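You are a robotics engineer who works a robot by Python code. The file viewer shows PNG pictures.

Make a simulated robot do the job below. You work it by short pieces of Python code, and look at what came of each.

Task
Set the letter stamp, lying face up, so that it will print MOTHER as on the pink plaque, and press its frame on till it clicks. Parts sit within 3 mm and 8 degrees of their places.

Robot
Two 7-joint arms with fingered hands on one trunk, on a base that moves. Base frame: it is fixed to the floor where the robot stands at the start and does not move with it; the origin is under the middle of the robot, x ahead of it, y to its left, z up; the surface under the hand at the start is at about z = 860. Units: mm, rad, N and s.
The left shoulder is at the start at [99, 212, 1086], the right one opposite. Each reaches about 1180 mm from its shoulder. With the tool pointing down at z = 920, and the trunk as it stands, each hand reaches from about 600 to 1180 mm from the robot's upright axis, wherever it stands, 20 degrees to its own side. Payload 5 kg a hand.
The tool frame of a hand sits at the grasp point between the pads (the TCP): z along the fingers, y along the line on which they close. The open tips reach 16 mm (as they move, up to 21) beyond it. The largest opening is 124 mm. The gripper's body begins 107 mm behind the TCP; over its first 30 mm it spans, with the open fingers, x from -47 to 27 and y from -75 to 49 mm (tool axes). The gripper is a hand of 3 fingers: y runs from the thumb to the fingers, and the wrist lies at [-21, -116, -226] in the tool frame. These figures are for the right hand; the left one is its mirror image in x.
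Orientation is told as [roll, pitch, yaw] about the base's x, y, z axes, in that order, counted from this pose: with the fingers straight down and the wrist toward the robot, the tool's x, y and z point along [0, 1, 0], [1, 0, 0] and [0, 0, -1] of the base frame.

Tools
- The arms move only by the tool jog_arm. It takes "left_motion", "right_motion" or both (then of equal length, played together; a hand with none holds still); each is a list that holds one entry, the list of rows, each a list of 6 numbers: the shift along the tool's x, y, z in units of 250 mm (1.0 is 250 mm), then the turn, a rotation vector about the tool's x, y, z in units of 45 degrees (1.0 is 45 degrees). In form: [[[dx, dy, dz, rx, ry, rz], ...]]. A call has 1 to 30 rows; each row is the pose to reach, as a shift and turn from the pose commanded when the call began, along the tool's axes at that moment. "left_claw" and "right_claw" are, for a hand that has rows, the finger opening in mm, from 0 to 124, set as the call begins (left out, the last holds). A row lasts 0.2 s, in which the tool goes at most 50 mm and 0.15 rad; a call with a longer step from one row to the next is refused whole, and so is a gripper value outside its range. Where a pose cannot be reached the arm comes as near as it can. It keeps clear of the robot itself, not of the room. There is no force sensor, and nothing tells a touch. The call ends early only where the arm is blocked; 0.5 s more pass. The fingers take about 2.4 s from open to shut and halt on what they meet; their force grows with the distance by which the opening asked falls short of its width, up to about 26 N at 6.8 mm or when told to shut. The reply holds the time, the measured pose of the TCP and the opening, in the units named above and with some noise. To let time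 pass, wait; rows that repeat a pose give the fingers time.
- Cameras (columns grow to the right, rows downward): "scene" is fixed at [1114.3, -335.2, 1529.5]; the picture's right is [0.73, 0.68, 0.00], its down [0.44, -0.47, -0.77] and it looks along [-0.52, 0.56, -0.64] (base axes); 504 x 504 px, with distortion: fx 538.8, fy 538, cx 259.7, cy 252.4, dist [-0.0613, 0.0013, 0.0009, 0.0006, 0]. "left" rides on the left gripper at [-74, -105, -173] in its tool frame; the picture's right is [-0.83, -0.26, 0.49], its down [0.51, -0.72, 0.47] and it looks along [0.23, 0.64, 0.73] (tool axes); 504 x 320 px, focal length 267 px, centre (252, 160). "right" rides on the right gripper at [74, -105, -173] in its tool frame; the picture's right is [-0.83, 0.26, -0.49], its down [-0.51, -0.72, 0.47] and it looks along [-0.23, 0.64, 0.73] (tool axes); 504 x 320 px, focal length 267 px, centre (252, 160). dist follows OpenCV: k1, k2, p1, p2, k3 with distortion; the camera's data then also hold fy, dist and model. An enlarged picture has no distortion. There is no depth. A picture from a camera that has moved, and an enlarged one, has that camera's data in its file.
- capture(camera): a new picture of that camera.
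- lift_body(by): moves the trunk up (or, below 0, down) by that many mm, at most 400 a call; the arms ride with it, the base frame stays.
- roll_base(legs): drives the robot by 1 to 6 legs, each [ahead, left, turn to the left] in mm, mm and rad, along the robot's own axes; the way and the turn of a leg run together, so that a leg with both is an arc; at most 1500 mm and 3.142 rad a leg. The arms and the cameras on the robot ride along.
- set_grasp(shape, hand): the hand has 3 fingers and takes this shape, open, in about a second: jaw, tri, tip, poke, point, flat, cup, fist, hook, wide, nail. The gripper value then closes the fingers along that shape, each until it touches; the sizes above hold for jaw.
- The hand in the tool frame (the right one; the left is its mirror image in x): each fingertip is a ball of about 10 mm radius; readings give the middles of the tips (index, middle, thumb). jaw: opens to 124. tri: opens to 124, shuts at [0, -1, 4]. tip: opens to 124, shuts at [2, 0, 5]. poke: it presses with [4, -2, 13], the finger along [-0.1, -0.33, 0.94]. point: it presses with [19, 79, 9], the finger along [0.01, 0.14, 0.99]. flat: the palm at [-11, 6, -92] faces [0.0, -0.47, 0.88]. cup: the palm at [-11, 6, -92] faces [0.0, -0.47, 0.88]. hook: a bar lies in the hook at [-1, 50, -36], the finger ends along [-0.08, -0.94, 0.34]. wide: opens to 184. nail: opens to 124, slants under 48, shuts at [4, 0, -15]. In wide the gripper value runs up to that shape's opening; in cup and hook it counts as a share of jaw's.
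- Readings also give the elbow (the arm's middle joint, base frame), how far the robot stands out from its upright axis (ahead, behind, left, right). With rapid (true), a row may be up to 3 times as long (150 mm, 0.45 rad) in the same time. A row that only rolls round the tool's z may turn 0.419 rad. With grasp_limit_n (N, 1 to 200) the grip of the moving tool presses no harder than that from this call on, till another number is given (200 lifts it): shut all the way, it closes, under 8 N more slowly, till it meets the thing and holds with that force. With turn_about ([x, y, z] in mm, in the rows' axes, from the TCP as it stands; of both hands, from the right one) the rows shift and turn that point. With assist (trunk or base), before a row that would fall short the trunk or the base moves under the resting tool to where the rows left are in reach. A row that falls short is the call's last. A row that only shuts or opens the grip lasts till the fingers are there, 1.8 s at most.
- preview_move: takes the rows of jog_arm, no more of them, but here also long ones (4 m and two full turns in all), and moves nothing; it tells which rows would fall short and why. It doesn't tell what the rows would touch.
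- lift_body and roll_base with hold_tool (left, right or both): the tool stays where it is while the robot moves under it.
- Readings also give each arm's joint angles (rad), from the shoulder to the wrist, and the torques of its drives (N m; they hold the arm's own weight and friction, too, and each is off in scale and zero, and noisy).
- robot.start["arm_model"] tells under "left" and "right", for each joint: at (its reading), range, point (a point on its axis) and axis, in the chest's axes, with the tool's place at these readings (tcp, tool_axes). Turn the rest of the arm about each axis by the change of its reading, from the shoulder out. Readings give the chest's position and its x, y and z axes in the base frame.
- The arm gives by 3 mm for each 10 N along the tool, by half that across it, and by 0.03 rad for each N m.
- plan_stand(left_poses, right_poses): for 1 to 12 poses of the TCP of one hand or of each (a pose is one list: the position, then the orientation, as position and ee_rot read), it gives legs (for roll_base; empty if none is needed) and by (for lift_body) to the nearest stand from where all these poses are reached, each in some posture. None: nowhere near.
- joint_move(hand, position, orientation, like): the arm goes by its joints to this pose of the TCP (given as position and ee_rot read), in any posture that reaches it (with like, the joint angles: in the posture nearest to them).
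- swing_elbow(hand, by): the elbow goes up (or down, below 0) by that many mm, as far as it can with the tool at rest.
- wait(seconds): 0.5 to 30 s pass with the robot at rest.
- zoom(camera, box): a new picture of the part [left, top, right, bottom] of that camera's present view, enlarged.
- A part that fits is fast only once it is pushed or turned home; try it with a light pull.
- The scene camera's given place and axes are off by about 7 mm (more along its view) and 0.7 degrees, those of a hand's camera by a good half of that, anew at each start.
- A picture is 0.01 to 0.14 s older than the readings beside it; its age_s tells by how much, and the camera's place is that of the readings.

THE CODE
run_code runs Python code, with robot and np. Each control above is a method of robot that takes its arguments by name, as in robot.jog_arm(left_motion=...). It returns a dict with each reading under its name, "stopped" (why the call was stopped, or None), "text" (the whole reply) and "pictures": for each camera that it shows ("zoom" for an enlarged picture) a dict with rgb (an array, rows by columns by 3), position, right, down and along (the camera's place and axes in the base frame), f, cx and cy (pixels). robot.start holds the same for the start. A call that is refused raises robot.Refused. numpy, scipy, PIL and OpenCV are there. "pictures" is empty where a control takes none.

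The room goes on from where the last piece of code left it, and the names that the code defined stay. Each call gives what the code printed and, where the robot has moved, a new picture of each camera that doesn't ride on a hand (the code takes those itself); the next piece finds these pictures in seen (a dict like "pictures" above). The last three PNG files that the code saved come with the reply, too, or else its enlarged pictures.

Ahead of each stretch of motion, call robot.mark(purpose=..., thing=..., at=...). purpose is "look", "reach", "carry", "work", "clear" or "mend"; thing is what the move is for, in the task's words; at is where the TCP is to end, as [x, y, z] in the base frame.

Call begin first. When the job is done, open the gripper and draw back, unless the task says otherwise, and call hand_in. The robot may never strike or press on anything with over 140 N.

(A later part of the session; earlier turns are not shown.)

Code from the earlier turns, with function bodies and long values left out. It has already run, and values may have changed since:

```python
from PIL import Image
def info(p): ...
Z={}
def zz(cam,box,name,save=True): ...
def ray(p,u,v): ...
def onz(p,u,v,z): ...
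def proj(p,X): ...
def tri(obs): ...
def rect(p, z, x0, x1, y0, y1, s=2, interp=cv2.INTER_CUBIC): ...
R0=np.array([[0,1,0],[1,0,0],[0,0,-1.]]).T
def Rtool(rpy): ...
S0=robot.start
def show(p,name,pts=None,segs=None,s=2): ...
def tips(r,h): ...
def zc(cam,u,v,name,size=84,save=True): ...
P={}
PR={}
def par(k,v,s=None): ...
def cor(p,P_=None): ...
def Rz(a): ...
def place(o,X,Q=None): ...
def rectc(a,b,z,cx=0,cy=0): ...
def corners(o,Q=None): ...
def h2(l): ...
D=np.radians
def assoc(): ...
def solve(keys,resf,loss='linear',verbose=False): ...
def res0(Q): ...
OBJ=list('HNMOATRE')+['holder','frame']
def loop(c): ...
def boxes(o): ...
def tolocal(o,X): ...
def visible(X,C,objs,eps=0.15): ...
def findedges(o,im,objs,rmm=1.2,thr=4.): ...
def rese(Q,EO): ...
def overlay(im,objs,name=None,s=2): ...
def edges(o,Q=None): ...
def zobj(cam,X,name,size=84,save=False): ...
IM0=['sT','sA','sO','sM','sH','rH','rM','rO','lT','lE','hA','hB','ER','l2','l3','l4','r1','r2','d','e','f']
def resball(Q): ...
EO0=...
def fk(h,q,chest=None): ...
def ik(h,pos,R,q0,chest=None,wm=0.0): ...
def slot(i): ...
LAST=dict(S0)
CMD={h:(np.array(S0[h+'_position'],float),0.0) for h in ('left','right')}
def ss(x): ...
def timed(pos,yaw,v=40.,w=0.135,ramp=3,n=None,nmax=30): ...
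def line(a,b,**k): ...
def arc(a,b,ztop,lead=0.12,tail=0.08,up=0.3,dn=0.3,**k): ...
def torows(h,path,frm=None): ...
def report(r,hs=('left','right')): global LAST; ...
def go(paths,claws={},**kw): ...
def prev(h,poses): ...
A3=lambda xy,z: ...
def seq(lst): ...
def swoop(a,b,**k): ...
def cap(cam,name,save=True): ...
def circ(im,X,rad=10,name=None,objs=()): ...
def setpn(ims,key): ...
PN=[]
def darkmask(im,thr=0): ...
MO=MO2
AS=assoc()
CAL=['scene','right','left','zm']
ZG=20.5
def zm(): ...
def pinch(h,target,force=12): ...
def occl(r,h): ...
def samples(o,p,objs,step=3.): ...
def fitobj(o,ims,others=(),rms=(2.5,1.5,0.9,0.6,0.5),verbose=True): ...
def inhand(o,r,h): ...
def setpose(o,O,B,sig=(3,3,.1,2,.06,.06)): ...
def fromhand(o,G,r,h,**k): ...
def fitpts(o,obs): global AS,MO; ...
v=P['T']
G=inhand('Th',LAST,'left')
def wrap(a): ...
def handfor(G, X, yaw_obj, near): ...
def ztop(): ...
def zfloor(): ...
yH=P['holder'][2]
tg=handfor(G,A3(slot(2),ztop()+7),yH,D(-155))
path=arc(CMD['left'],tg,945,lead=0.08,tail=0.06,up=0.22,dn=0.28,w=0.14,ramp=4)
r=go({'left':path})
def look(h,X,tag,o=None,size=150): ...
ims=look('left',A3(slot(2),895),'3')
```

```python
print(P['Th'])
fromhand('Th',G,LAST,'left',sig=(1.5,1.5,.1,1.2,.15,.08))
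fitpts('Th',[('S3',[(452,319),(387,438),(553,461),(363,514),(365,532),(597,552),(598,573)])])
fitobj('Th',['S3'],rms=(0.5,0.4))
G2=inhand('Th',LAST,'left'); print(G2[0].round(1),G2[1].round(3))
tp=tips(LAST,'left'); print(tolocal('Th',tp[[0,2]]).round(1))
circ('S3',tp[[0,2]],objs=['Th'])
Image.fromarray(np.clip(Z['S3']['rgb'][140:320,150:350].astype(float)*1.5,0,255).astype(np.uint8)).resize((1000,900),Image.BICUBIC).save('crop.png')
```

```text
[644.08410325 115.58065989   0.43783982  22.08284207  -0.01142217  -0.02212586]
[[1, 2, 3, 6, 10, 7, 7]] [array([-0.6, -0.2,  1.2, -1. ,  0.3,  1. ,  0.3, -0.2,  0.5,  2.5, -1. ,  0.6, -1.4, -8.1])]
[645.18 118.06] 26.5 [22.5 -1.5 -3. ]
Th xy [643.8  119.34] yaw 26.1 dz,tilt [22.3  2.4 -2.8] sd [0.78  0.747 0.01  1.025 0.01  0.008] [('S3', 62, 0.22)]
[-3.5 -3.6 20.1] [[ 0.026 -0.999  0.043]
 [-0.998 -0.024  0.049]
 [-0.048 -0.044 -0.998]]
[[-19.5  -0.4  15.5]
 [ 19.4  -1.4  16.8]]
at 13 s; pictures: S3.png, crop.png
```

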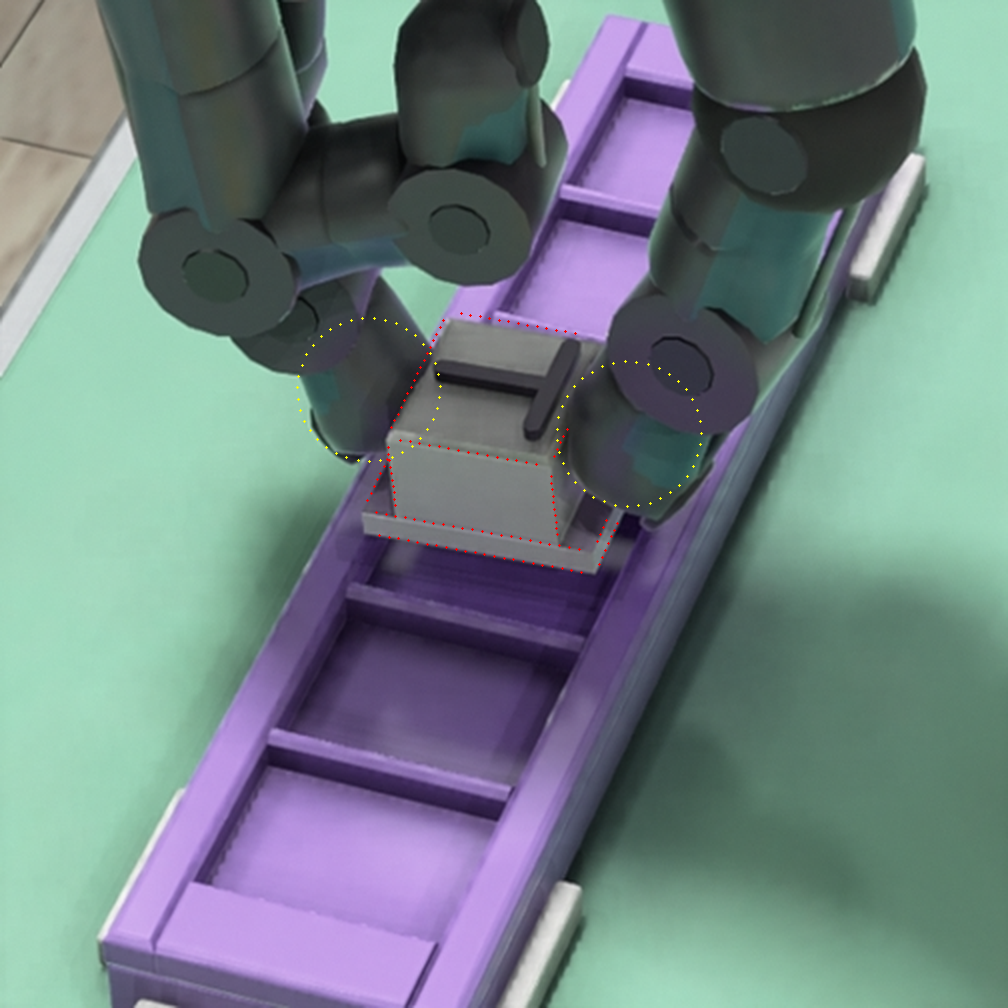

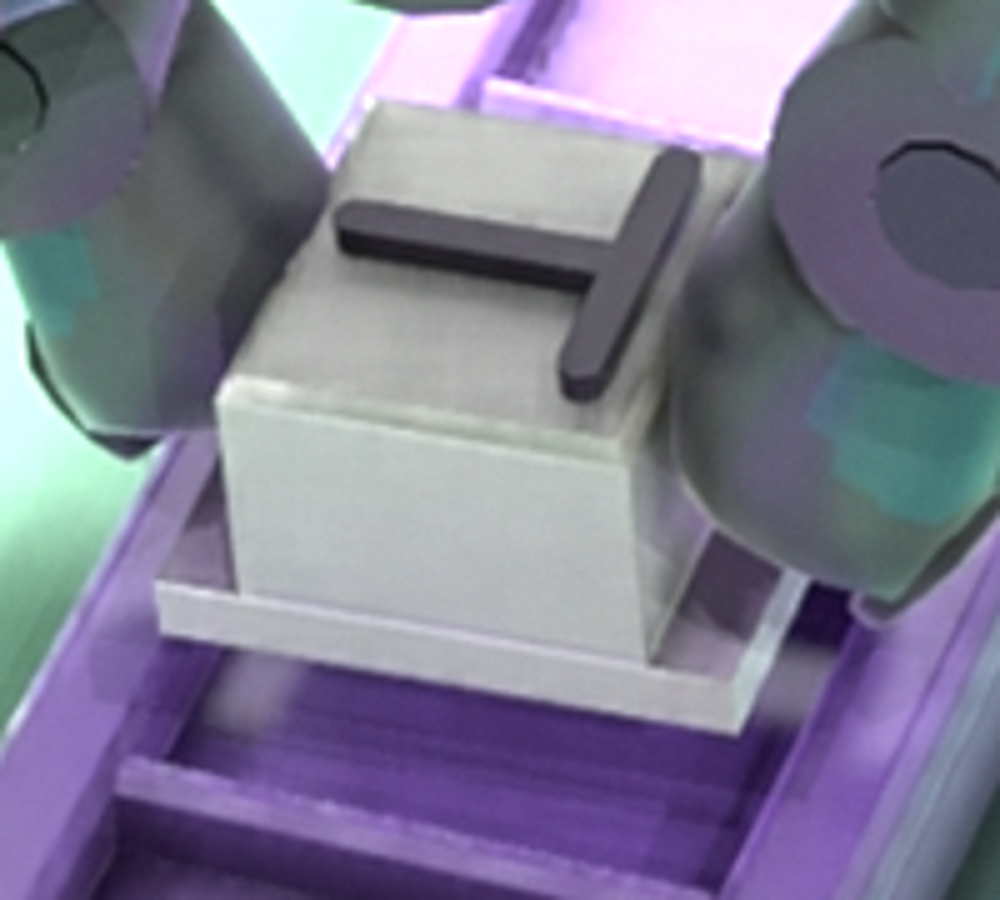

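```python
CH=0.8
def isl(o): return not(o.startswith('frame') or o.startswith('holder'))
def edges(o,Q=None):
    Q=P if Q is None else Q
    if o.startswith('frame'):
        c=corners(o,Q); E=loop(c[:4])+loop(c[4:8])+loop(c[8:])
    elif o.startswith('holder'):
        L,W,H,pi,pw,pl,dp=Q['hd']; E=loop(rectc(W-2*CH,L-2*CH,H))+loop(rectc(W,L,H-CH))
        for i in range(6): E+=loop(rectc(pl,pw,H-dp,0,(i-2.5)*pi))
    else:
        d,w,h,L,W,t=Q['ld']; cb=rectc(d,w,t); sh=rectc(d,w,h-CH)
        E=loop(rectc(d-2*CH,w-2*CH,h))+loop(sh)+[(sh[i],cb[i]) for i in range(4)]+loop(rectc(L,W,t))+loop(rectc(L,W,0))
    return np.array(E)
NRM=np.array([[0,1,0],[-1,0,0],[0,-1,0],[1,0,0.]])
_s2=samples
def samples(o,p,objs,step=3.):
    ii,tt,uv,n,X=_s2(o,p,objs,step)
    if len(ii) and not o.startswith('frame'):
        v=tolocal(o,cor(p)['position'][None])-tolocal(o,X); a=(v*NRM[ii%4]).sum(1)
        keep=np.where(ii<4,a<-v[:,2],np.where(ii<8,(a>=-v[:,2])&(a<0),True))
        ii,tt,uv,n,X=ii[keep],tt[keep],uv[keep],n[keep],X[keep]
    return ii,tt,uv,n,X
P['ld']=np.array([24,26,20.3,34,26,4.5]); PR['ld']=(P['ld'].copy(),np.array([.2,.2,1,.2,.2,.5]))
P['hd']=np.array([203.8,50,14.8,30,27,35,4.8]); PR['hd']=(P['hd'].copy(),np.array([2,1,.7,.1,.3,.5,.5]))
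Z['L1T']['occ']=[(c,r_) for c,r_ in occl({'left_ee_rot':[-0.002,0.001,0.402],'left_position':[709.7,380.2,929.9],'left_fingertips':[[-0.4,30.1,4.9],[13.5,-4.5,-57.1],[-0.1,-31.5,3.3]],'left_shape':'tip'},'left')]
STAT=[(im,o) for im in IM0 for o in OBJ]+[('L1T','T'),('L1R','R'),('L1E','E')]
def recal(rms=(0.7,0.5),extra=lambda Q:[],keys=()):
    global EO0
    for it,rm in enumerate(rms):
        EO0=[e for im,o in STAT for e in [findedges(o,im,Z[im].get('objs',OBJ),rm)] if e]
        for e in EO0: e['sig']*=2
        SD=solve(CAL+['ld','fd','hd']+OBJ+PN+list(keys),lambda Q:rese(Q,EO0)+resball(Q)+extra(Q),'soft_l1')
    for k in CAL+['ld','fd','hd']+OBJ: print(k,P[k].round(3),'+-',SD[k].round(3))
    print([np.round(x,1) for x in resball(P)])
recal()
v=P['T']; par('Tg',[709.3,376.4,D(-159.6),0,0,0],[3,3,.1,.7,.05,.05])
fitobj('Tg',['L2T','S2'],rms=(0.9,0.6,0.4))
rg={'left_ee_rot':[-0.002,0.001,0.402],'left_position':[711.1,377.4,893.0],'left_fingertips':[[-2.9,16.6,5.6],[13.0,-4.5,-64.1],[0.5,-22.1,3.6]]}
tl0=tolocal('Tg',tips(rg,'left')[[0,2]]); print(tl0.round(1))
overlay('L2T',['Tg'])
par('Th',[644.5,118,D(26.3),22.3,0,D(-3)],[2,2,.1,1.5,.15,.08])
fitobj('Th',['S3'],rms=(0.9,0.6,0.4)); print(tolocal('Th',tp[[0,2]]).round(1))
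overlay('S3',['Th','holder'])
```

```text
scene [-0.486  7.891 -1.474  0.    -0.002 -0.005] +- [1.369 0.965 1.06  0.001 0.001 0.001]
right [-4.233  0.853 -1.575  0.006 -0.005 -0.004] +- [1.183 0.755 1.275 0.002 0.003 0.002]
left [ 1.342 -5.327  5.199 -0.005 -0.005  0.001] +- [0.709 0.945 0.644 0.002 0.002 0.002]
zm [871.144] +- [0.718]
ld [23.849 26.024 20.469 33.94  26.11   4.381] +- [0.079 0.078 0.161 0.074 0.075 0.089]
fd [211.48   56.959 179.68   26.533   9.452] +- [0.32  0.123 0.311 0.115 0.113]
hd [204.542  48.752  14.881  29.986  27.033  34.864   4.801] +- [1.006 0.454 0.429 0.054 0.292 0.252 0.392]
H [690.106 -93.359  -0.321] +- [0.784 0.53  0.005]
N [773.668 -88.775   0.322] +- [0.748 0.531 0.008]
M [952.808  64.023  -0.242] +- [0.615 0.632 0.005]
O [771.257  65.275   1.305] +- [0.578 0.509 0.005]
A [614.694 394.557   0.582] +- [0.529 0.6   0.006]
T [710.753 378.781  -2.737] +- [0.464 0.592 0.005]
R [679.519 266.564  -2.306] +- [0.472 0.534 0.004]
E [717.233 219.667  -0.192] +- [0.475 0.514 0.005]
holder [639.263 130.14    0.436] +- [0.571 0.53  0.002]
frame [818.663  20.744  -1.135] +- [0.621 0.519 0.002]
[array([-0.5,  2.3]), array([-0.1,  0.7]), array([-0.3,  0.2]), array([-0.6, -0.7]), array([-1. ,  0.5]), array([-0.4, -0.7]), array([-0.7, -3.3]), array([-0.8,  1. ]), array([ 0.1, -0.6])]
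Tg xy [709.29 376.51] yaw -159.6 dz,tilt [ 1.4 -0.7 -1.1] sd [0.143 0.127 0.007 0.186 0.013 0.009] [('L2T', 36, 0.38), ('S2', 53, 0.45)]
[[-18.4   1.8  15.2]
 [ 20.4   0.1  16.5]]
Th xy [644.38 118.66] yaw 26.3 dz,tilt [23.   0.4 -3.2] sd [1.065 1.008 0.011 1.361 0.029 0.01 ] [('S3', 47, 0.25)]
[[-19.6  -0.1  15.3]
 [ 19.3  -1.2  16.2]]
at 13 s; pictures: L2T.png, S3.png
```

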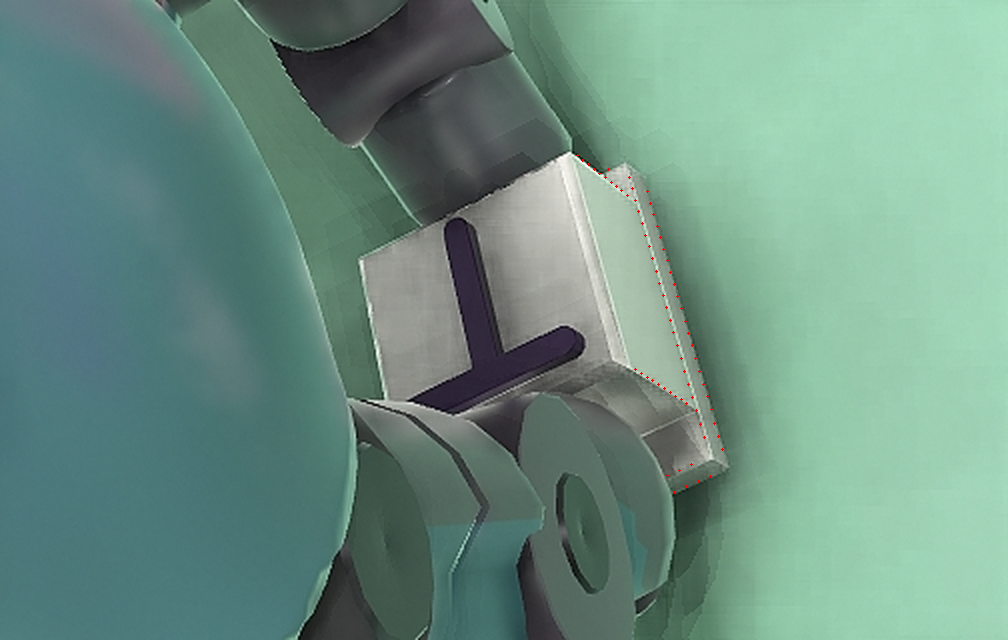

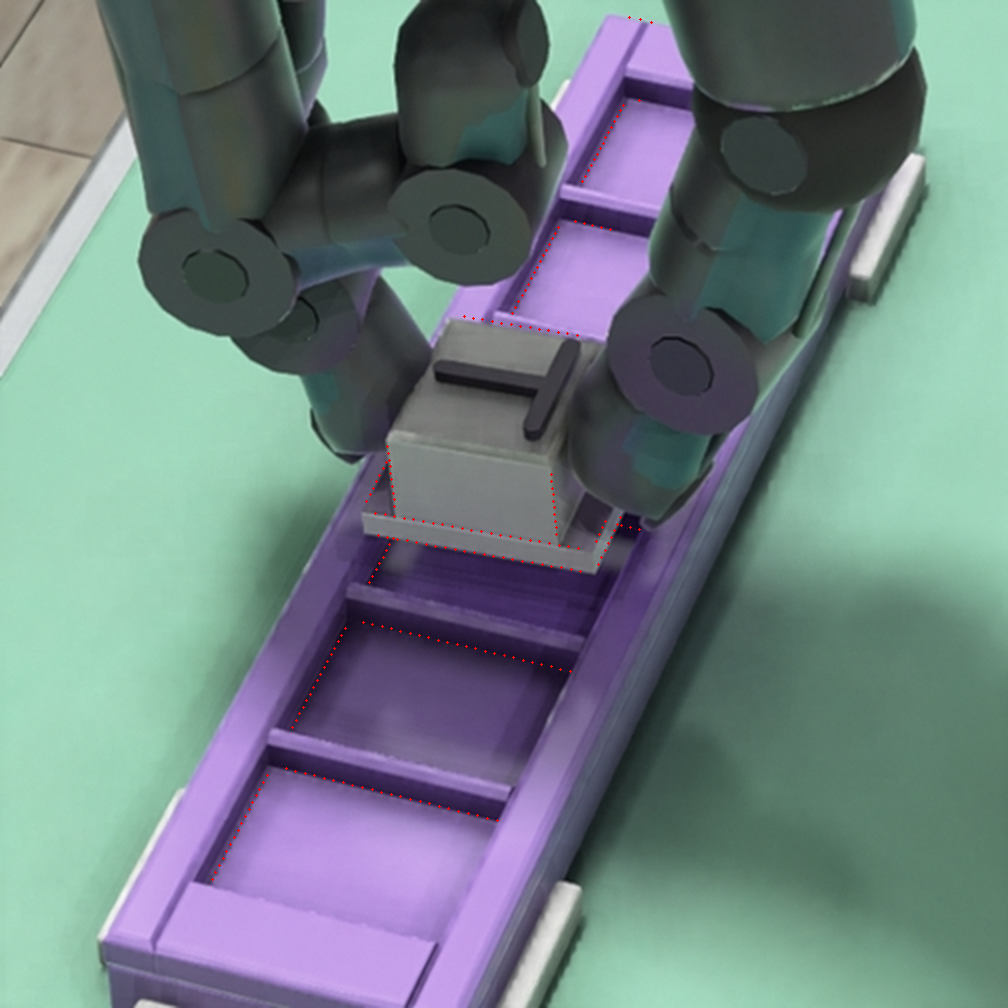

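```python
_boxes=boxes
def boxes(o):
    b=_boxes(o)
    if isl(o): b[0][1][2]-=CH
    elif o.startswith('holder'):
        for x in b[1:]: x[1][2]-=CH
    return b
P['hd']=PR['hd'][0].copy(); P['holder'][:2]=[638.8,130.]
recal()
fitobj('Tg',['L2T','S2'],rms=(0.9,0.6,0.4))
tl0=tolocal('Tg',tips(rg,'left')[[0,2]]); print(tl0.round(1))
overlay('L2T',['Tg'])
par('Th',[644.5,118,D(26.3),22.3,D(-3),D(-3)],[2,2,.1,1.5,.15,.08])
def fitidx(o,obs,extra=lambda Q:[]):
    def rf(Q): return [(proj(cor(Z[im],Q),place(o,cf(Q),Q))-np.array(h2(pts)))/1.0 for im,cf,pts in obs]+extra(Q)
    solve([o],rf,'soft_l1'); print([np.round(x,1).ravel() for x in rf(P)]); print(P[o][:2].round(2),np.degrees(P[o][2]).round(1),(P[o][3:]*[1,57.3,57.3]).round(1))
def cf(Q):
    d,w,h,L,W,t=Q['ld']
    return np.array([[-d/2+CH,w/2-CH,h],[-d/2,-w/2,h-CH],[d/2,-w/2,h-CH],[-L/2,-W/2,t],[-L/2,-W/2,0],[L/2,-W/2,t],[L/2,-W/2,0]])
c2=lambda u,v:(300+u*0.4,280+v*0.4)
fitidx('Th',[('S3',cf,[c2(375,99),c2(216,400),c2(631,462),c2(156,581),c2(160,633),c2(735,680),c2(742,733)])])
print(tolocal('Th',tp[[0,2]]).round(1))
overlay('S3',['Th','holder']); print(slot(2))
```

```text
scene [-0.495  8.518 -1.64   0.001 -0.002 -0.006] +- [1.306 0.878 1.019 0.001 0.001 0.001]
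right [-4.244  1.14  -1.252  0.007 -0.005 -0.004] +- [1.139 0.708 1.218 0.002 0.003 0.002]
left [ 1.314 -5.26   5.107 -0.005 -0.005  0.001] +- [0.68  0.905 0.61  0.002 0.002 0.002]
zm [871.21] +- [0.698]
ld [23.863 26.021 20.573 33.947 26.103  4.347] +- [0.071 0.071 0.113 0.072 0.074 0.088]
fd [211.438  56.977 179.645  26.519   9.424] +- [0.311 0.122 0.304 0.115 0.11 ]
hd [203.992  50.895  15.105  29.997  27.033  34.753   5.103] +- [1.067 0.449 0.467 0.053 0.294 0.247 0.44 ]
H [690.467 -93.538  -0.321] +- [0.743 0.505 0.004]
N [773.894 -88.833   0.324] +- [0.706 0.508 0.007]
M [953.016  63.933  -0.242] +- [0.583 0.616 0.005]
O [771.5    65.135   1.306] +- [0.546 0.487 0.005]
A [614.708 394.522   0.582] +- [0.518 0.589 0.006]
T [710.793 378.763  -2.737] +- [0.454 0.581 0.005]
R [679.542 266.513  -2.306] +- [0.457 0.517 0.004]
E [717.32  219.583  -0.193] +- [0.456 0.498 0.005]
holder [639.364 129.988   0.436] +- [0.55  0.509 0.002]
frame [818.911  20.598  -1.134] +- [0.588 0.499 0.002]
[array([-0.5,  2. ]), array([-0. ,  0.4]), array([-0.3,  0.2]), array([-0.5, -0.7]), array([-1. ,  0.4]), array([-0.4, -0.7]), array([-0.6, -3.1]), array([-0.8,  1. ]), array([ 0.1, -0.6])]
Tg xy [709.26 376.46] yaw -159.6 dz,tilt [ 1.3 -0.5 -1.2] sd [0.142 0.13  0.007 0.189 0.014 0.009] [('L2T', 43, 0.61), ('S2', 51, 0.56)]
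[[-18.4   1.8  15.3]
 [ 20.4   0.1  16.5]]
[array([-0.4, -2.1,  0.6, -1. , -0.2,  0.1,  0. ,  0.3,  0.6,  1.1, -0. , -0. , -0.5,  0.6])]
[644.26 118.68] 27.2 [22.5  0.7 -2.8]
[[-19.6   0.2  15.6]
 [ 19.3  -1.4  16.8]]
[645.70433083 116.39572134 871.2097292 ]
at 13 s; pictures: L2T.png, S3.png
```

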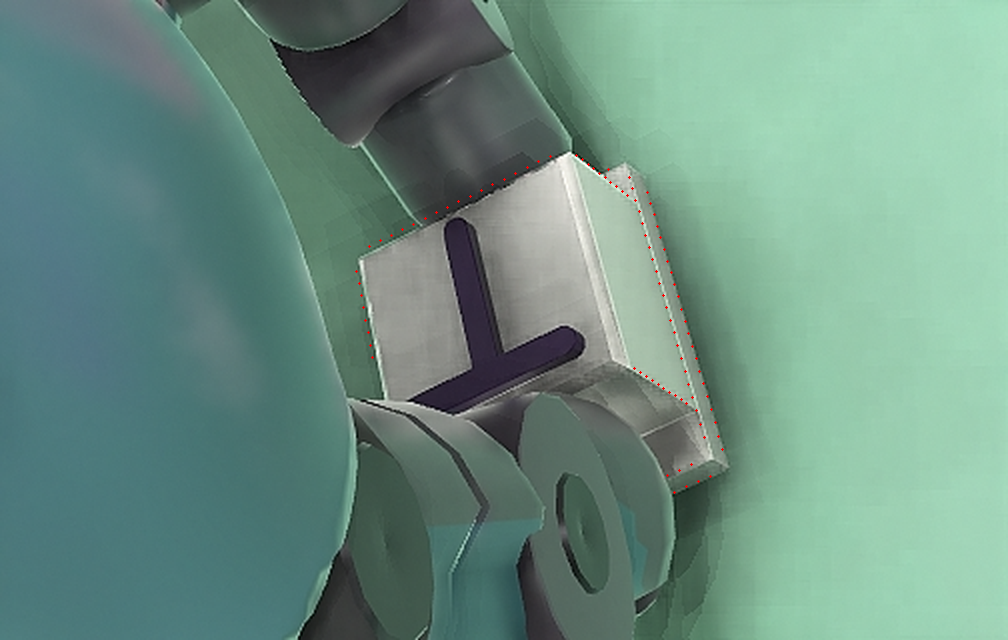

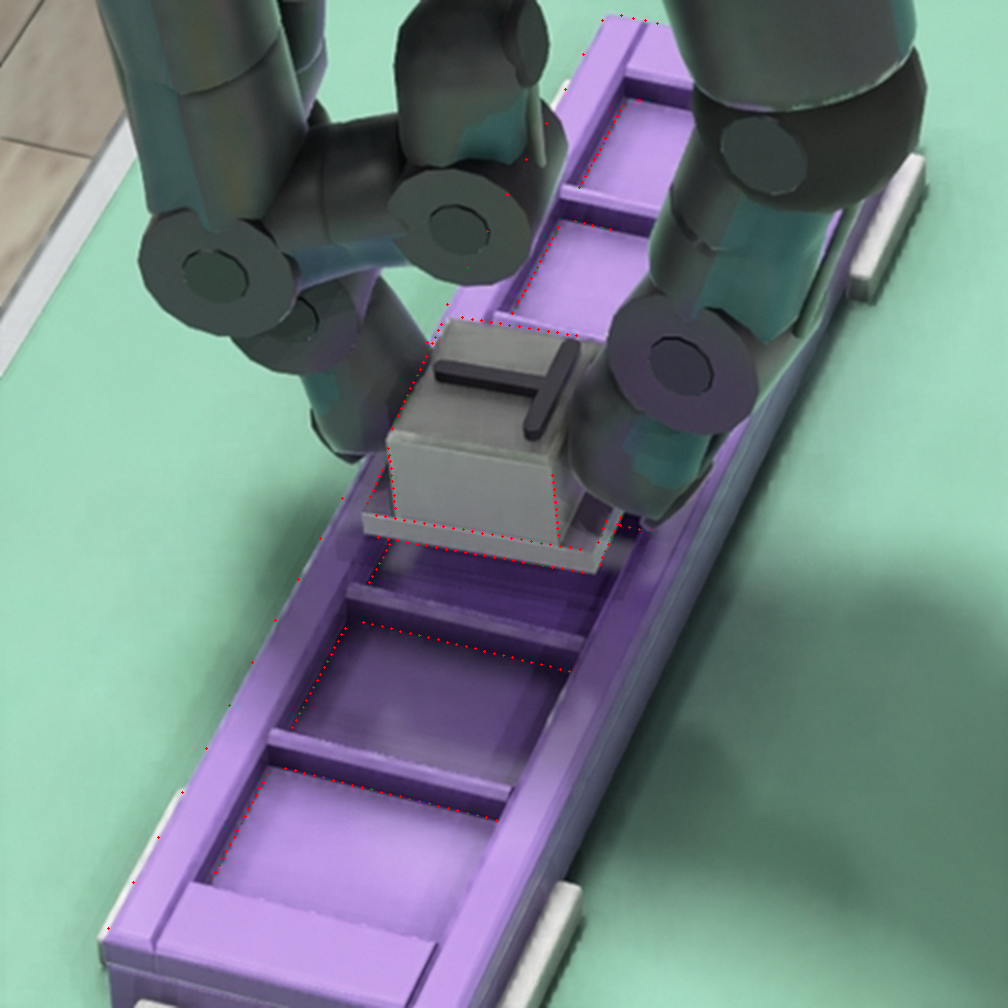

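```python
uH=np.array([np.cos(yH),np.sin(yH),0]); vH=np.array([-np.sin(yH),np.cos(yH),0]); EZ=np.array([0,0,1.])
p_meas=np.array(LAST['left_position']); want=p_meas-1.7*vH+0.3*uH
tg=(CMD['left'][0]-1.7*vH+0.3*uH-6.5*EZ,CMD['left'][1]-D(1.4))
r=go({'left':line(CMD['left'],tg,v=5,ramp=1)})
print('want',want.round(1),'miss u,v',((np.array(r['left_position'])-want)@np.array([uH,vH]).T).round(2))
G=inhand('Th',{'left_ee_rot':[0.002,0.001,-2.66],'left_position':p_meas},'left')
fromhand('Th',G,r,'left',sig=(1.5,1.5,.1,.7,.1,.08))
b=zobj('scene',A3(slot(2),892),'S4',60); b['occ']=occl(r,'left')
fitobj('Th',['S4'],rms=(0.7,0.5,0.4)); print(tolocal('holder',place('Th',np.zeros((1,3)))).round(2))
overlay('S4',['Th','holder'])
```

```text
left pos [646.1, 112.4, 907.2] err [ 1.8 -1.2  0.3] rot [0.002, 0.003, -2.685] cmd yaw -2.687 grip 20.6 tips [[-2.9, 16.6, 5.6], [13.0, -3.4, -71.0], [-0.9, -22.1, 2.5]]
   q [2.03, 0.672, -1.229, 1.695, 2.131, -1.843, -1.525] tau [39.9, 0.48, 17.73, -0.32, 1.28, 0.1, 0.5]
t 13.5 stopped None chest [83.0, 0.8, 1097.3]
want [643.2 113.2 913.9] miss u,v [ 2.31 -1.94]
Th xy [647.72 116.25] yaw 25.2 dz,tilt [15.9  0.2 -3.2] sd [0.607 0.622 0.02  0.652 0.024 0.023] [('S4', 31, 0.27)]
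[[  1.76 -15.98  15.88]]
at 13 s; pictures: scene, S4.png
```

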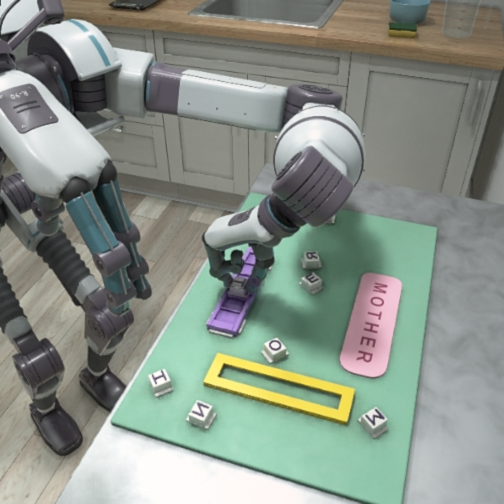

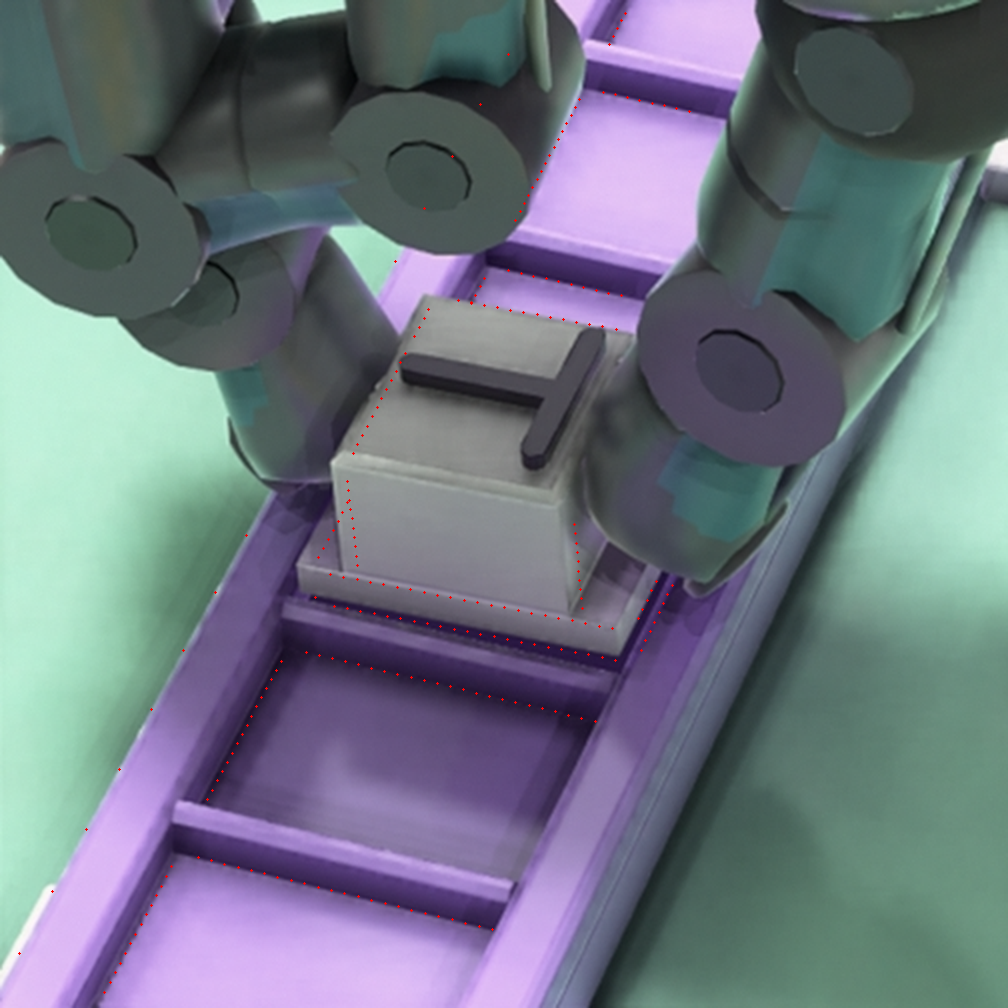

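```python
PR['Th']=(P['Th'].copy(),np.array([3,3,.1,.6,.1,.08]))
fitidx('Th',[('S4',cf,[(424,295),(331,463),(562,505),(298,564),(299,590),(619,629),(620,654)])])
print(tolocal('holder',place('Th',np.zeros((1,3)))).round(2))
fitobj('Th',['S4'],rms=(0.4,0.3)); print(tolocal('holder',place('Th',np.zeros((1,3)))).round(2))
print(tolocal('Th',tips(LAST,'left')[[0,2]]).round(1))
circ('S4',tips(LAST,'left')[[0,2]],objs=['Th','holder'])
for i in range(3):
    r=robot.capture(camera='left'); print(r.keys() if i==0 else '',r['pictures']['left']['position'], r.get('left_position'))
```

```text
[array([-0.1, -2.7,  1. , -0.5, -0.3,  0.3, -0.6,  0.1,  0.5,  2.5, -0.4, -1.2,  0.2,  1.8])]
[645.66 115.96] 26.0 [15.9  1.  -2.1]
[[ -0.23 -15.38  15.87]]
Th xy [646.09 115.58] yaw 24.9 dz,tilt [15.7 -2.1 -3.1] sd [0.547 0.569 0.011 0.643 0.022 0.012] [('S4', 50, 0.47)]
[[  0.   -15.9   15.72]]
[[-17.2  -0.9  15.5]
 [ 21.7  -2.2  16.6]]
dict_keys(['stopped', 'text', 'taken', 'pictures']) [ 706.9  225.1 1078.5] None
 [ 706.9  225.1 1078.5] None
 [ 706.9  225.1 1078.5] None
at 13 s; pictures: S4.png
```

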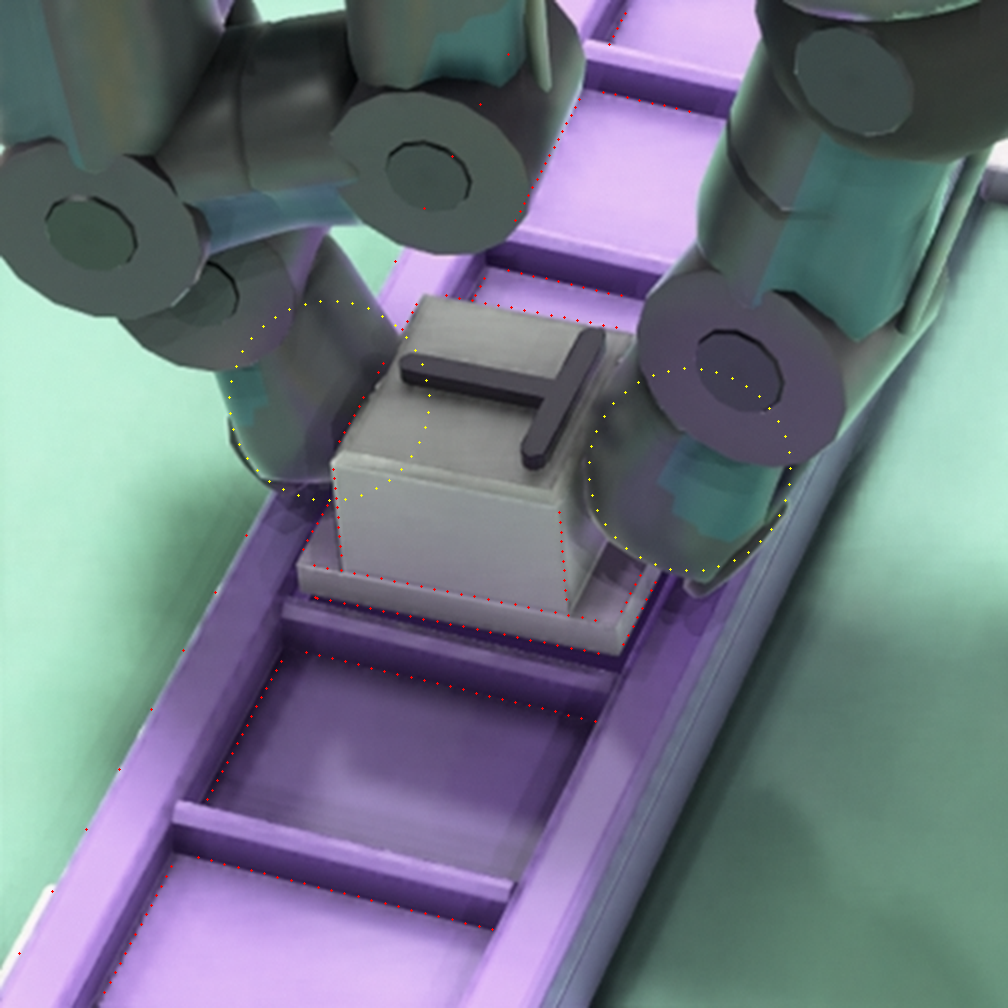

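```python
tg=(CMD['left'][0]+0.7*vH-5.3*EZ,CMD['left'][1])
r=go({'left':line(CMD['left'],tg,v=3,ramp=1)})
b=zobj('scene',A3(slot(2),890),'S5',60); b['occ']=occl(r,'left')
X=place('Th',np.zeros((1,3)))[0]+0.7*vH
par('Th',[X[0],X[1],yH,10.8,0,D(-2)],[2,2,.1,.7,.1,.08])
fitobj('Th',['S5'],others=['holder'],rms=(0.7,0.5,0.4)); print(tolocal('holder',place('Th',np.zeros((1,3)))).round(2))
overlay('S5',['Th','holder'])
```

```text
left pos [644.7, 114.6, 903.4] err [0.7 0.4 1.8] rot [0.004, 0.003, -2.685] cmd yaw -2.687 grip 20.6 tips [[-2.9, 16.6, 5.6], [13.0, -3.4, -71.0], [-0.9, -22.1, 2.5]]
   q [2.025, 0.675, -1.229, 1.698, 2.126, -1.841, -1.527] tau [36.87, 1.12, 15.94, -0.28, 0.98, 0.34, 0.29]
t 14.3 stopped None chest [82.6, 0.7, 1097.3]
Th xy [645.23 116.31] yaw 27.5 dz,tilt [11.   2.7 -1.1] sd [0.732 0.913 0.015 0.782 0.055 0.019] [('S5', 30, 0.67)]
[[ -0.47 -14.88  11.05]]
at 14 s; pictures: scene, S5.png
```

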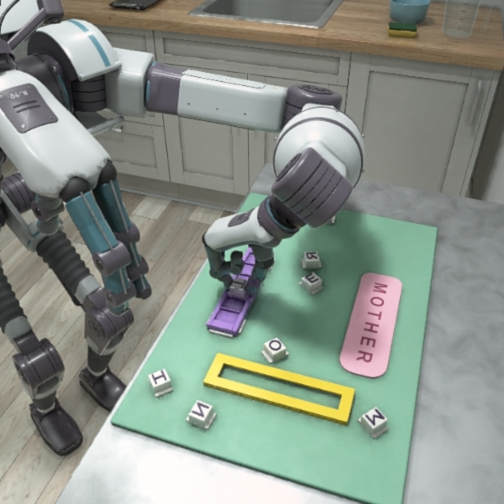

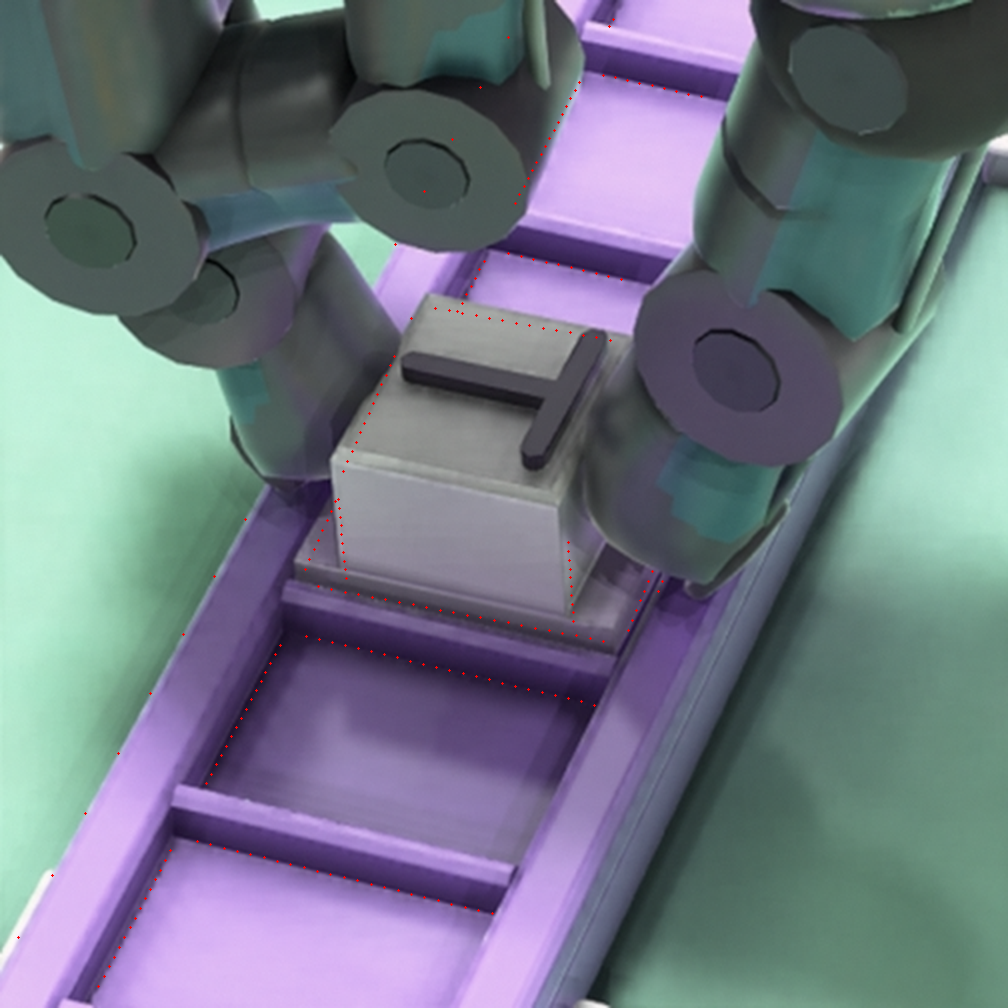

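```python
cap('left','L5',False)
for nm,pos,rot in [('l1',S0['left_position'],S0['left_ee_rot']),('L1',[709.7,380.2,929.9],[-0.002,0.001,0.402]),('L1T',[709.7,380.2,929.9],[-0.002,0.001,0.402]),('L2T',[711.1,377.4,893.0],[-0.002,0.001,0.402]),('W3',[642.2,114.6,913.9],[0.002,0.001,-2.66]),('L3',[642.2,114.6,913.9],[0.002,0.001,-2.66]),('L5',LAST['left_position'],LAST['left_ee_rot'])]:
    R=Rtool(rot); p=Z[nm]; print(nm,(R.T@(p['position']-pos)).round(2),(R.T@p['along']).round(4),(R.T@p['right']).round(4),p['age_s'])
print(LAST['text'])
print(robot.capture(camera='left')['text'])
```

```text
l1 [ -73.17 -106.1  -172.93] [0.232  0.6418 0.731 ] [-0.8294 -0.262   0.4933] 0.036
L1 [ -72.96 -105.15 -171.25] [0.2354 0.6398 0.7317] [-0.8301 -0.2593  0.4937] 0.045
L1T [ -72.96 -105.15 -171.25] [0.2354 0.6398 0.7317] [-0.8301 -0.2593  0.4937] 0.045
L2T [ -73.47 -104.72 -170.95] [0.2322 0.6392 0.7331] [-0.8316 -0.2604  0.4904] 0.053
W3 [ -74.29 -105.86 -172.44] [0.2325 0.6403 0.7321] [-0.8303 -0.2613  0.4922] 0.036
L3 [ -74.29 -105.86 -172.44] [0.2325 0.6403 0.7321] [-0.8303 -0.2613  0.4922] 0.036
L5 [ -73.48 -104.24 -172.18] [0.2306 0.6438 0.7296] [-0.8296 -0.2617  0.4932] 0.033
clock: 14.3
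left_position: [644.7, 114.6, 903.4]
left_ee_rot: [0.004, 0.003, -2.685]
left_grip_width: 20.6
left_shape: tip
left_fingertips: [[-2.9, 16.6, 5.6], [13.0, -3.4, -71.0], [-0.9, -22.1, 2.5]]
left_joint angles: [2.025, 0.675, -1.229, 1.698, 2.126, -1.841, -1.527]
left_joint torques: [36.87, 1.12, 15.94, -0.28, 0.98, 0.34, 0.29]
left_elbow: [490.5, 480.9, 1026.0]
right_position: [733.6, -170.6, 1194.6]
right_ee_rot: [0.001, -0.001, 0.0]
right_grip_width: 123.5
right_shape: jaw
right_fingertips: [[8.4, 71.9, 4.7], [-15.9, 72.5, 4.5], [-0.5, -72.5, 1.6]]
right_joint angles: [2.201, 0.651, -0.773, 1.829, 1.133, -2.012, 0.873]
right_joint torques: [49.03, -0.66, 9.14, -1.36, -1.05, 0.88, -0.06]
right_elbow: [495.3, -485.2, 1110.8]
left joints allow a turn about the tool's z of: [1.571, -4.538]
trunk travel left (down, up): [-275.0, 288.0]
robot x, y, heading: [-0.5, -0.4, 0.002]
stands out: [829.0, 298.0, 575.0, 578.0]
chest position: [82.6, 0.7, 1097.3]
chest axes: [[0.8068, 0.0, -0.5908], [0.0, 1.0, 0.0001], [0.5908, -0.0001, 0.8068]]
taken
at 14 s; pictures: none, as the robot has not moved
```

```python
def crop(im,box,name='crop',g=1.4,s=5):
    a=Z[im]['rgb'][box[1]:box[3],box[0]:box[2]].astype(float)
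    I=Image.fromarray(np.clip(a*g,0,255).astype(np.uint8)); I=I.resize((I.width*s,I.height*s),Image.BICUBIC); I.save(name+'.png')
crop('S5',(110,210,390,380),'c5',1.7,4); crop('S4',(110,218,390,388),'c4',1.7,4)
```

```text
at 14 s; pictures: c5.png, c4.png
```

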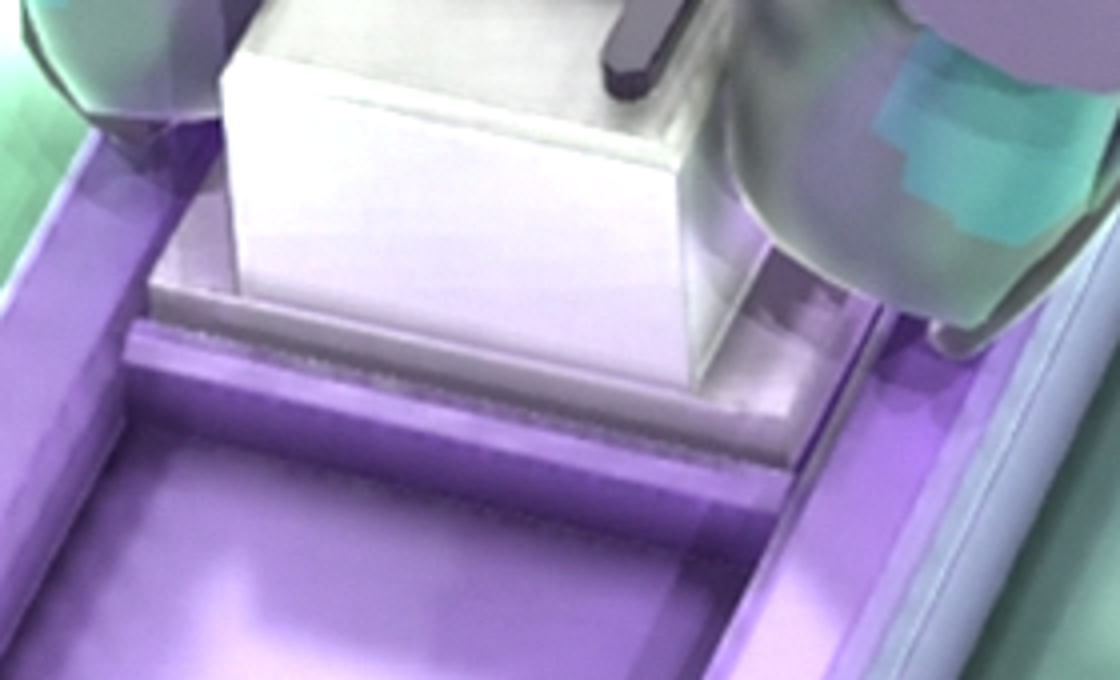

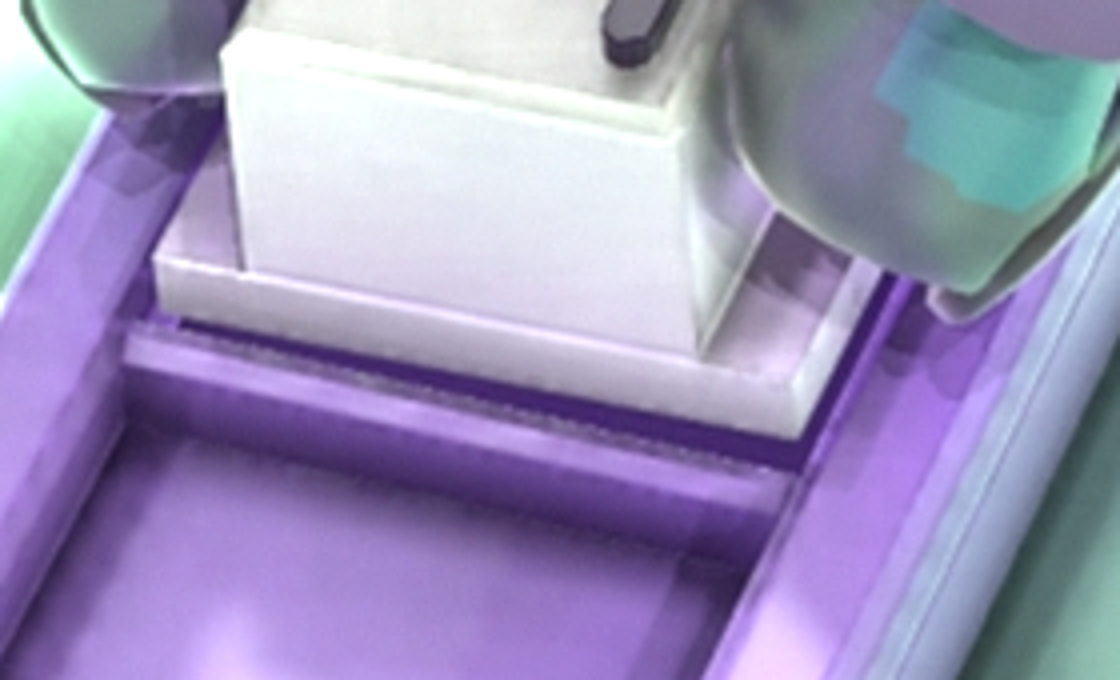

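```python
robot.mark(purpose='clear',thing='letter T',at=[float(x) for x in CMD['left'][0]+40*EZ])
r=go({'left':[CMD['left']]},{'left':40})
b=zobj('scene',A3(slot(2),890),'S6',60); b['occ']=occl(r,'left')
X=slot(2); par('Ts',[X[0],X[1],yH,10.0,0,0],[1,1,.05,.7,.05,.05])
overlay('S6',['Ts','holder']); crop('S6',(110,210,390,380),'c6',1.7,4)
```

```text
left pos [644.1, 113.8, 902.7] err [ 0.1 -0.4  1.1] rot [0.002, 0.003, -2.685] cmd yaw -2.687 grip 43.2 tips [[-1.1, 29.9, 5.8], [12.7, -4.7, -57.8], [0.6, -30.9, 3.3]]
   q [2.023, 0.675, -1.229, 1.698, 2.124, -1.84, -1.527] tau [38.71, 1.77, 17.17, -0.08, 1.26, 0.2, 0.49]
t 16.0 stopped None chest [83.0, 0.8, 1097.3]
at 16 s; pictures: scene, S6.png, c6.png
```

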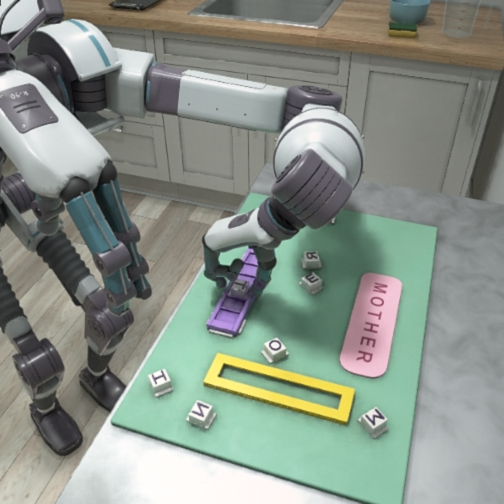

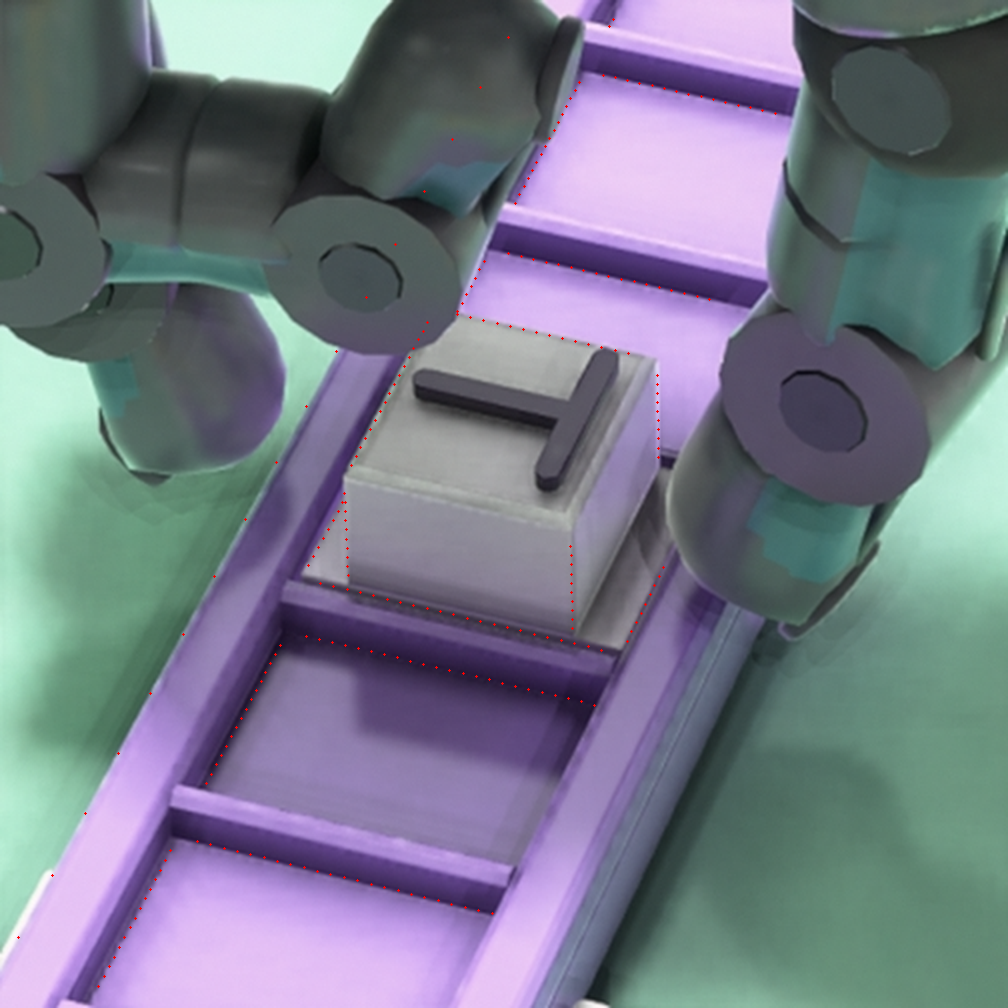

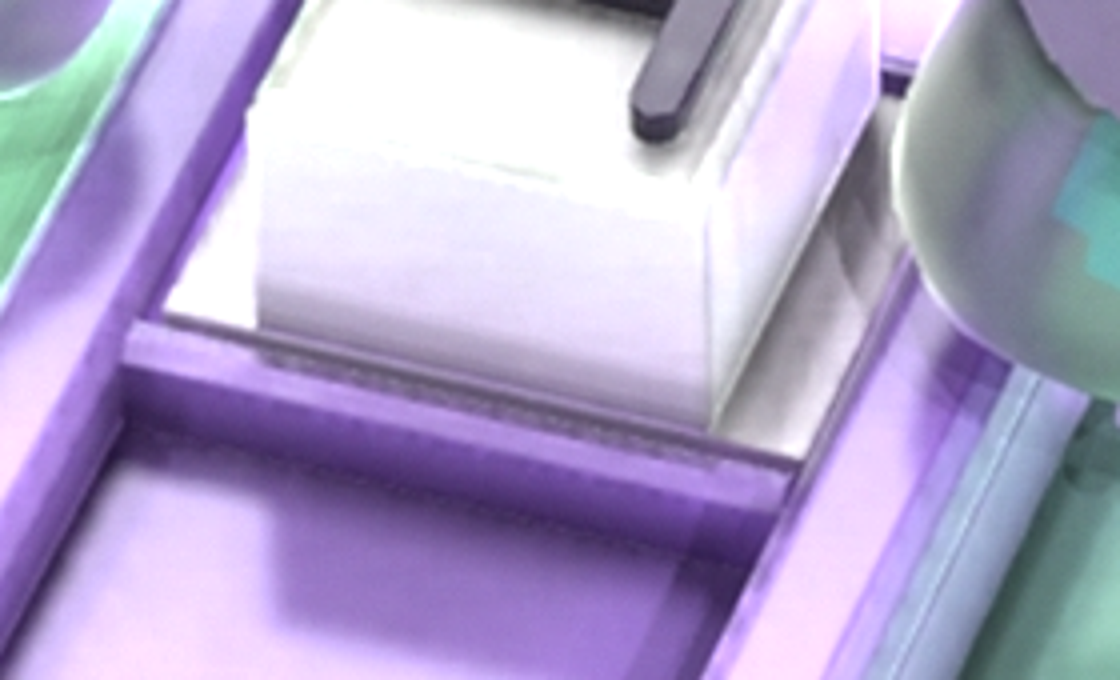

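```python
def graspose(o,yaw,h):
    off=np.array([-0.6 if h=='left' else 0.6,-1.0,0])
    return (A3(P[o],zm()+ZG)-Rtool([0,0,yaw])@off,yaw)
tg=graspose('R',P['R'][2],'left')
robot.mark(purpose='reach',thing='letter R',at=[float(x) for x in tg[0]])
path=arc(CMD['left'],tg,938,lead=0.15,tail=0.17,up=0.3,dn=0.36,v=30,ramp=4); print(len(path))
r=go({'left':path})
r=go({'left':[CMD['left']]},{'left':0},grasp_limit_n=9)
ims=look('left',A3(P['R'],885),'7')
v=P['R']; par('Rh',[v[0],v[1],v[2],0.5,0,0],[3,3,.1,.7,.05,.05])
for im in ims: overlay(im,['Rh'])
```

```text
11
left pos [678.9, 266.1, 892.2] err [-0.4  0.7  0.5] rot [-0.002, 0.001, -2.307] cmd yaw -2.306 grip 43.4 tips [[-1.1, 29.9, 5.8], [12.8, -5.2, -57.2], [0.6, -30.9, 3.3]]
   q [1.974, 0.923, -1.187, 1.62, 2.101, -1.784, -1.508] tau [36.46, 4.34, 18.67, 0.23, 1.25, 0.33, 0.4]
t 18.5 stopped None chest [83.2, 0.1, 1100.1]
left pos [679.1, 266.1, 892.5] err [-0.2  0.7  0.8] rot [-0.002, 0.001, -2.307] cmd yaw -2.306 grip 23.5 tips [[-1.4, 20.4, 5.0], [12.3, -4.3, -65.0], [-0.3, -17.4, 3.7]]
   q [1.974, 0.923, -1.187, 1.62, 2.101, -1.784, -1.508] tau [35.61, 4.07, 17.48, -0.28, 1.29, 0.21, 0.44]
t 20.6 stopped None chest [83.2, 0.1, 1100.1]
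at 21 s; pictures: scene, W7.png, S7.png
```

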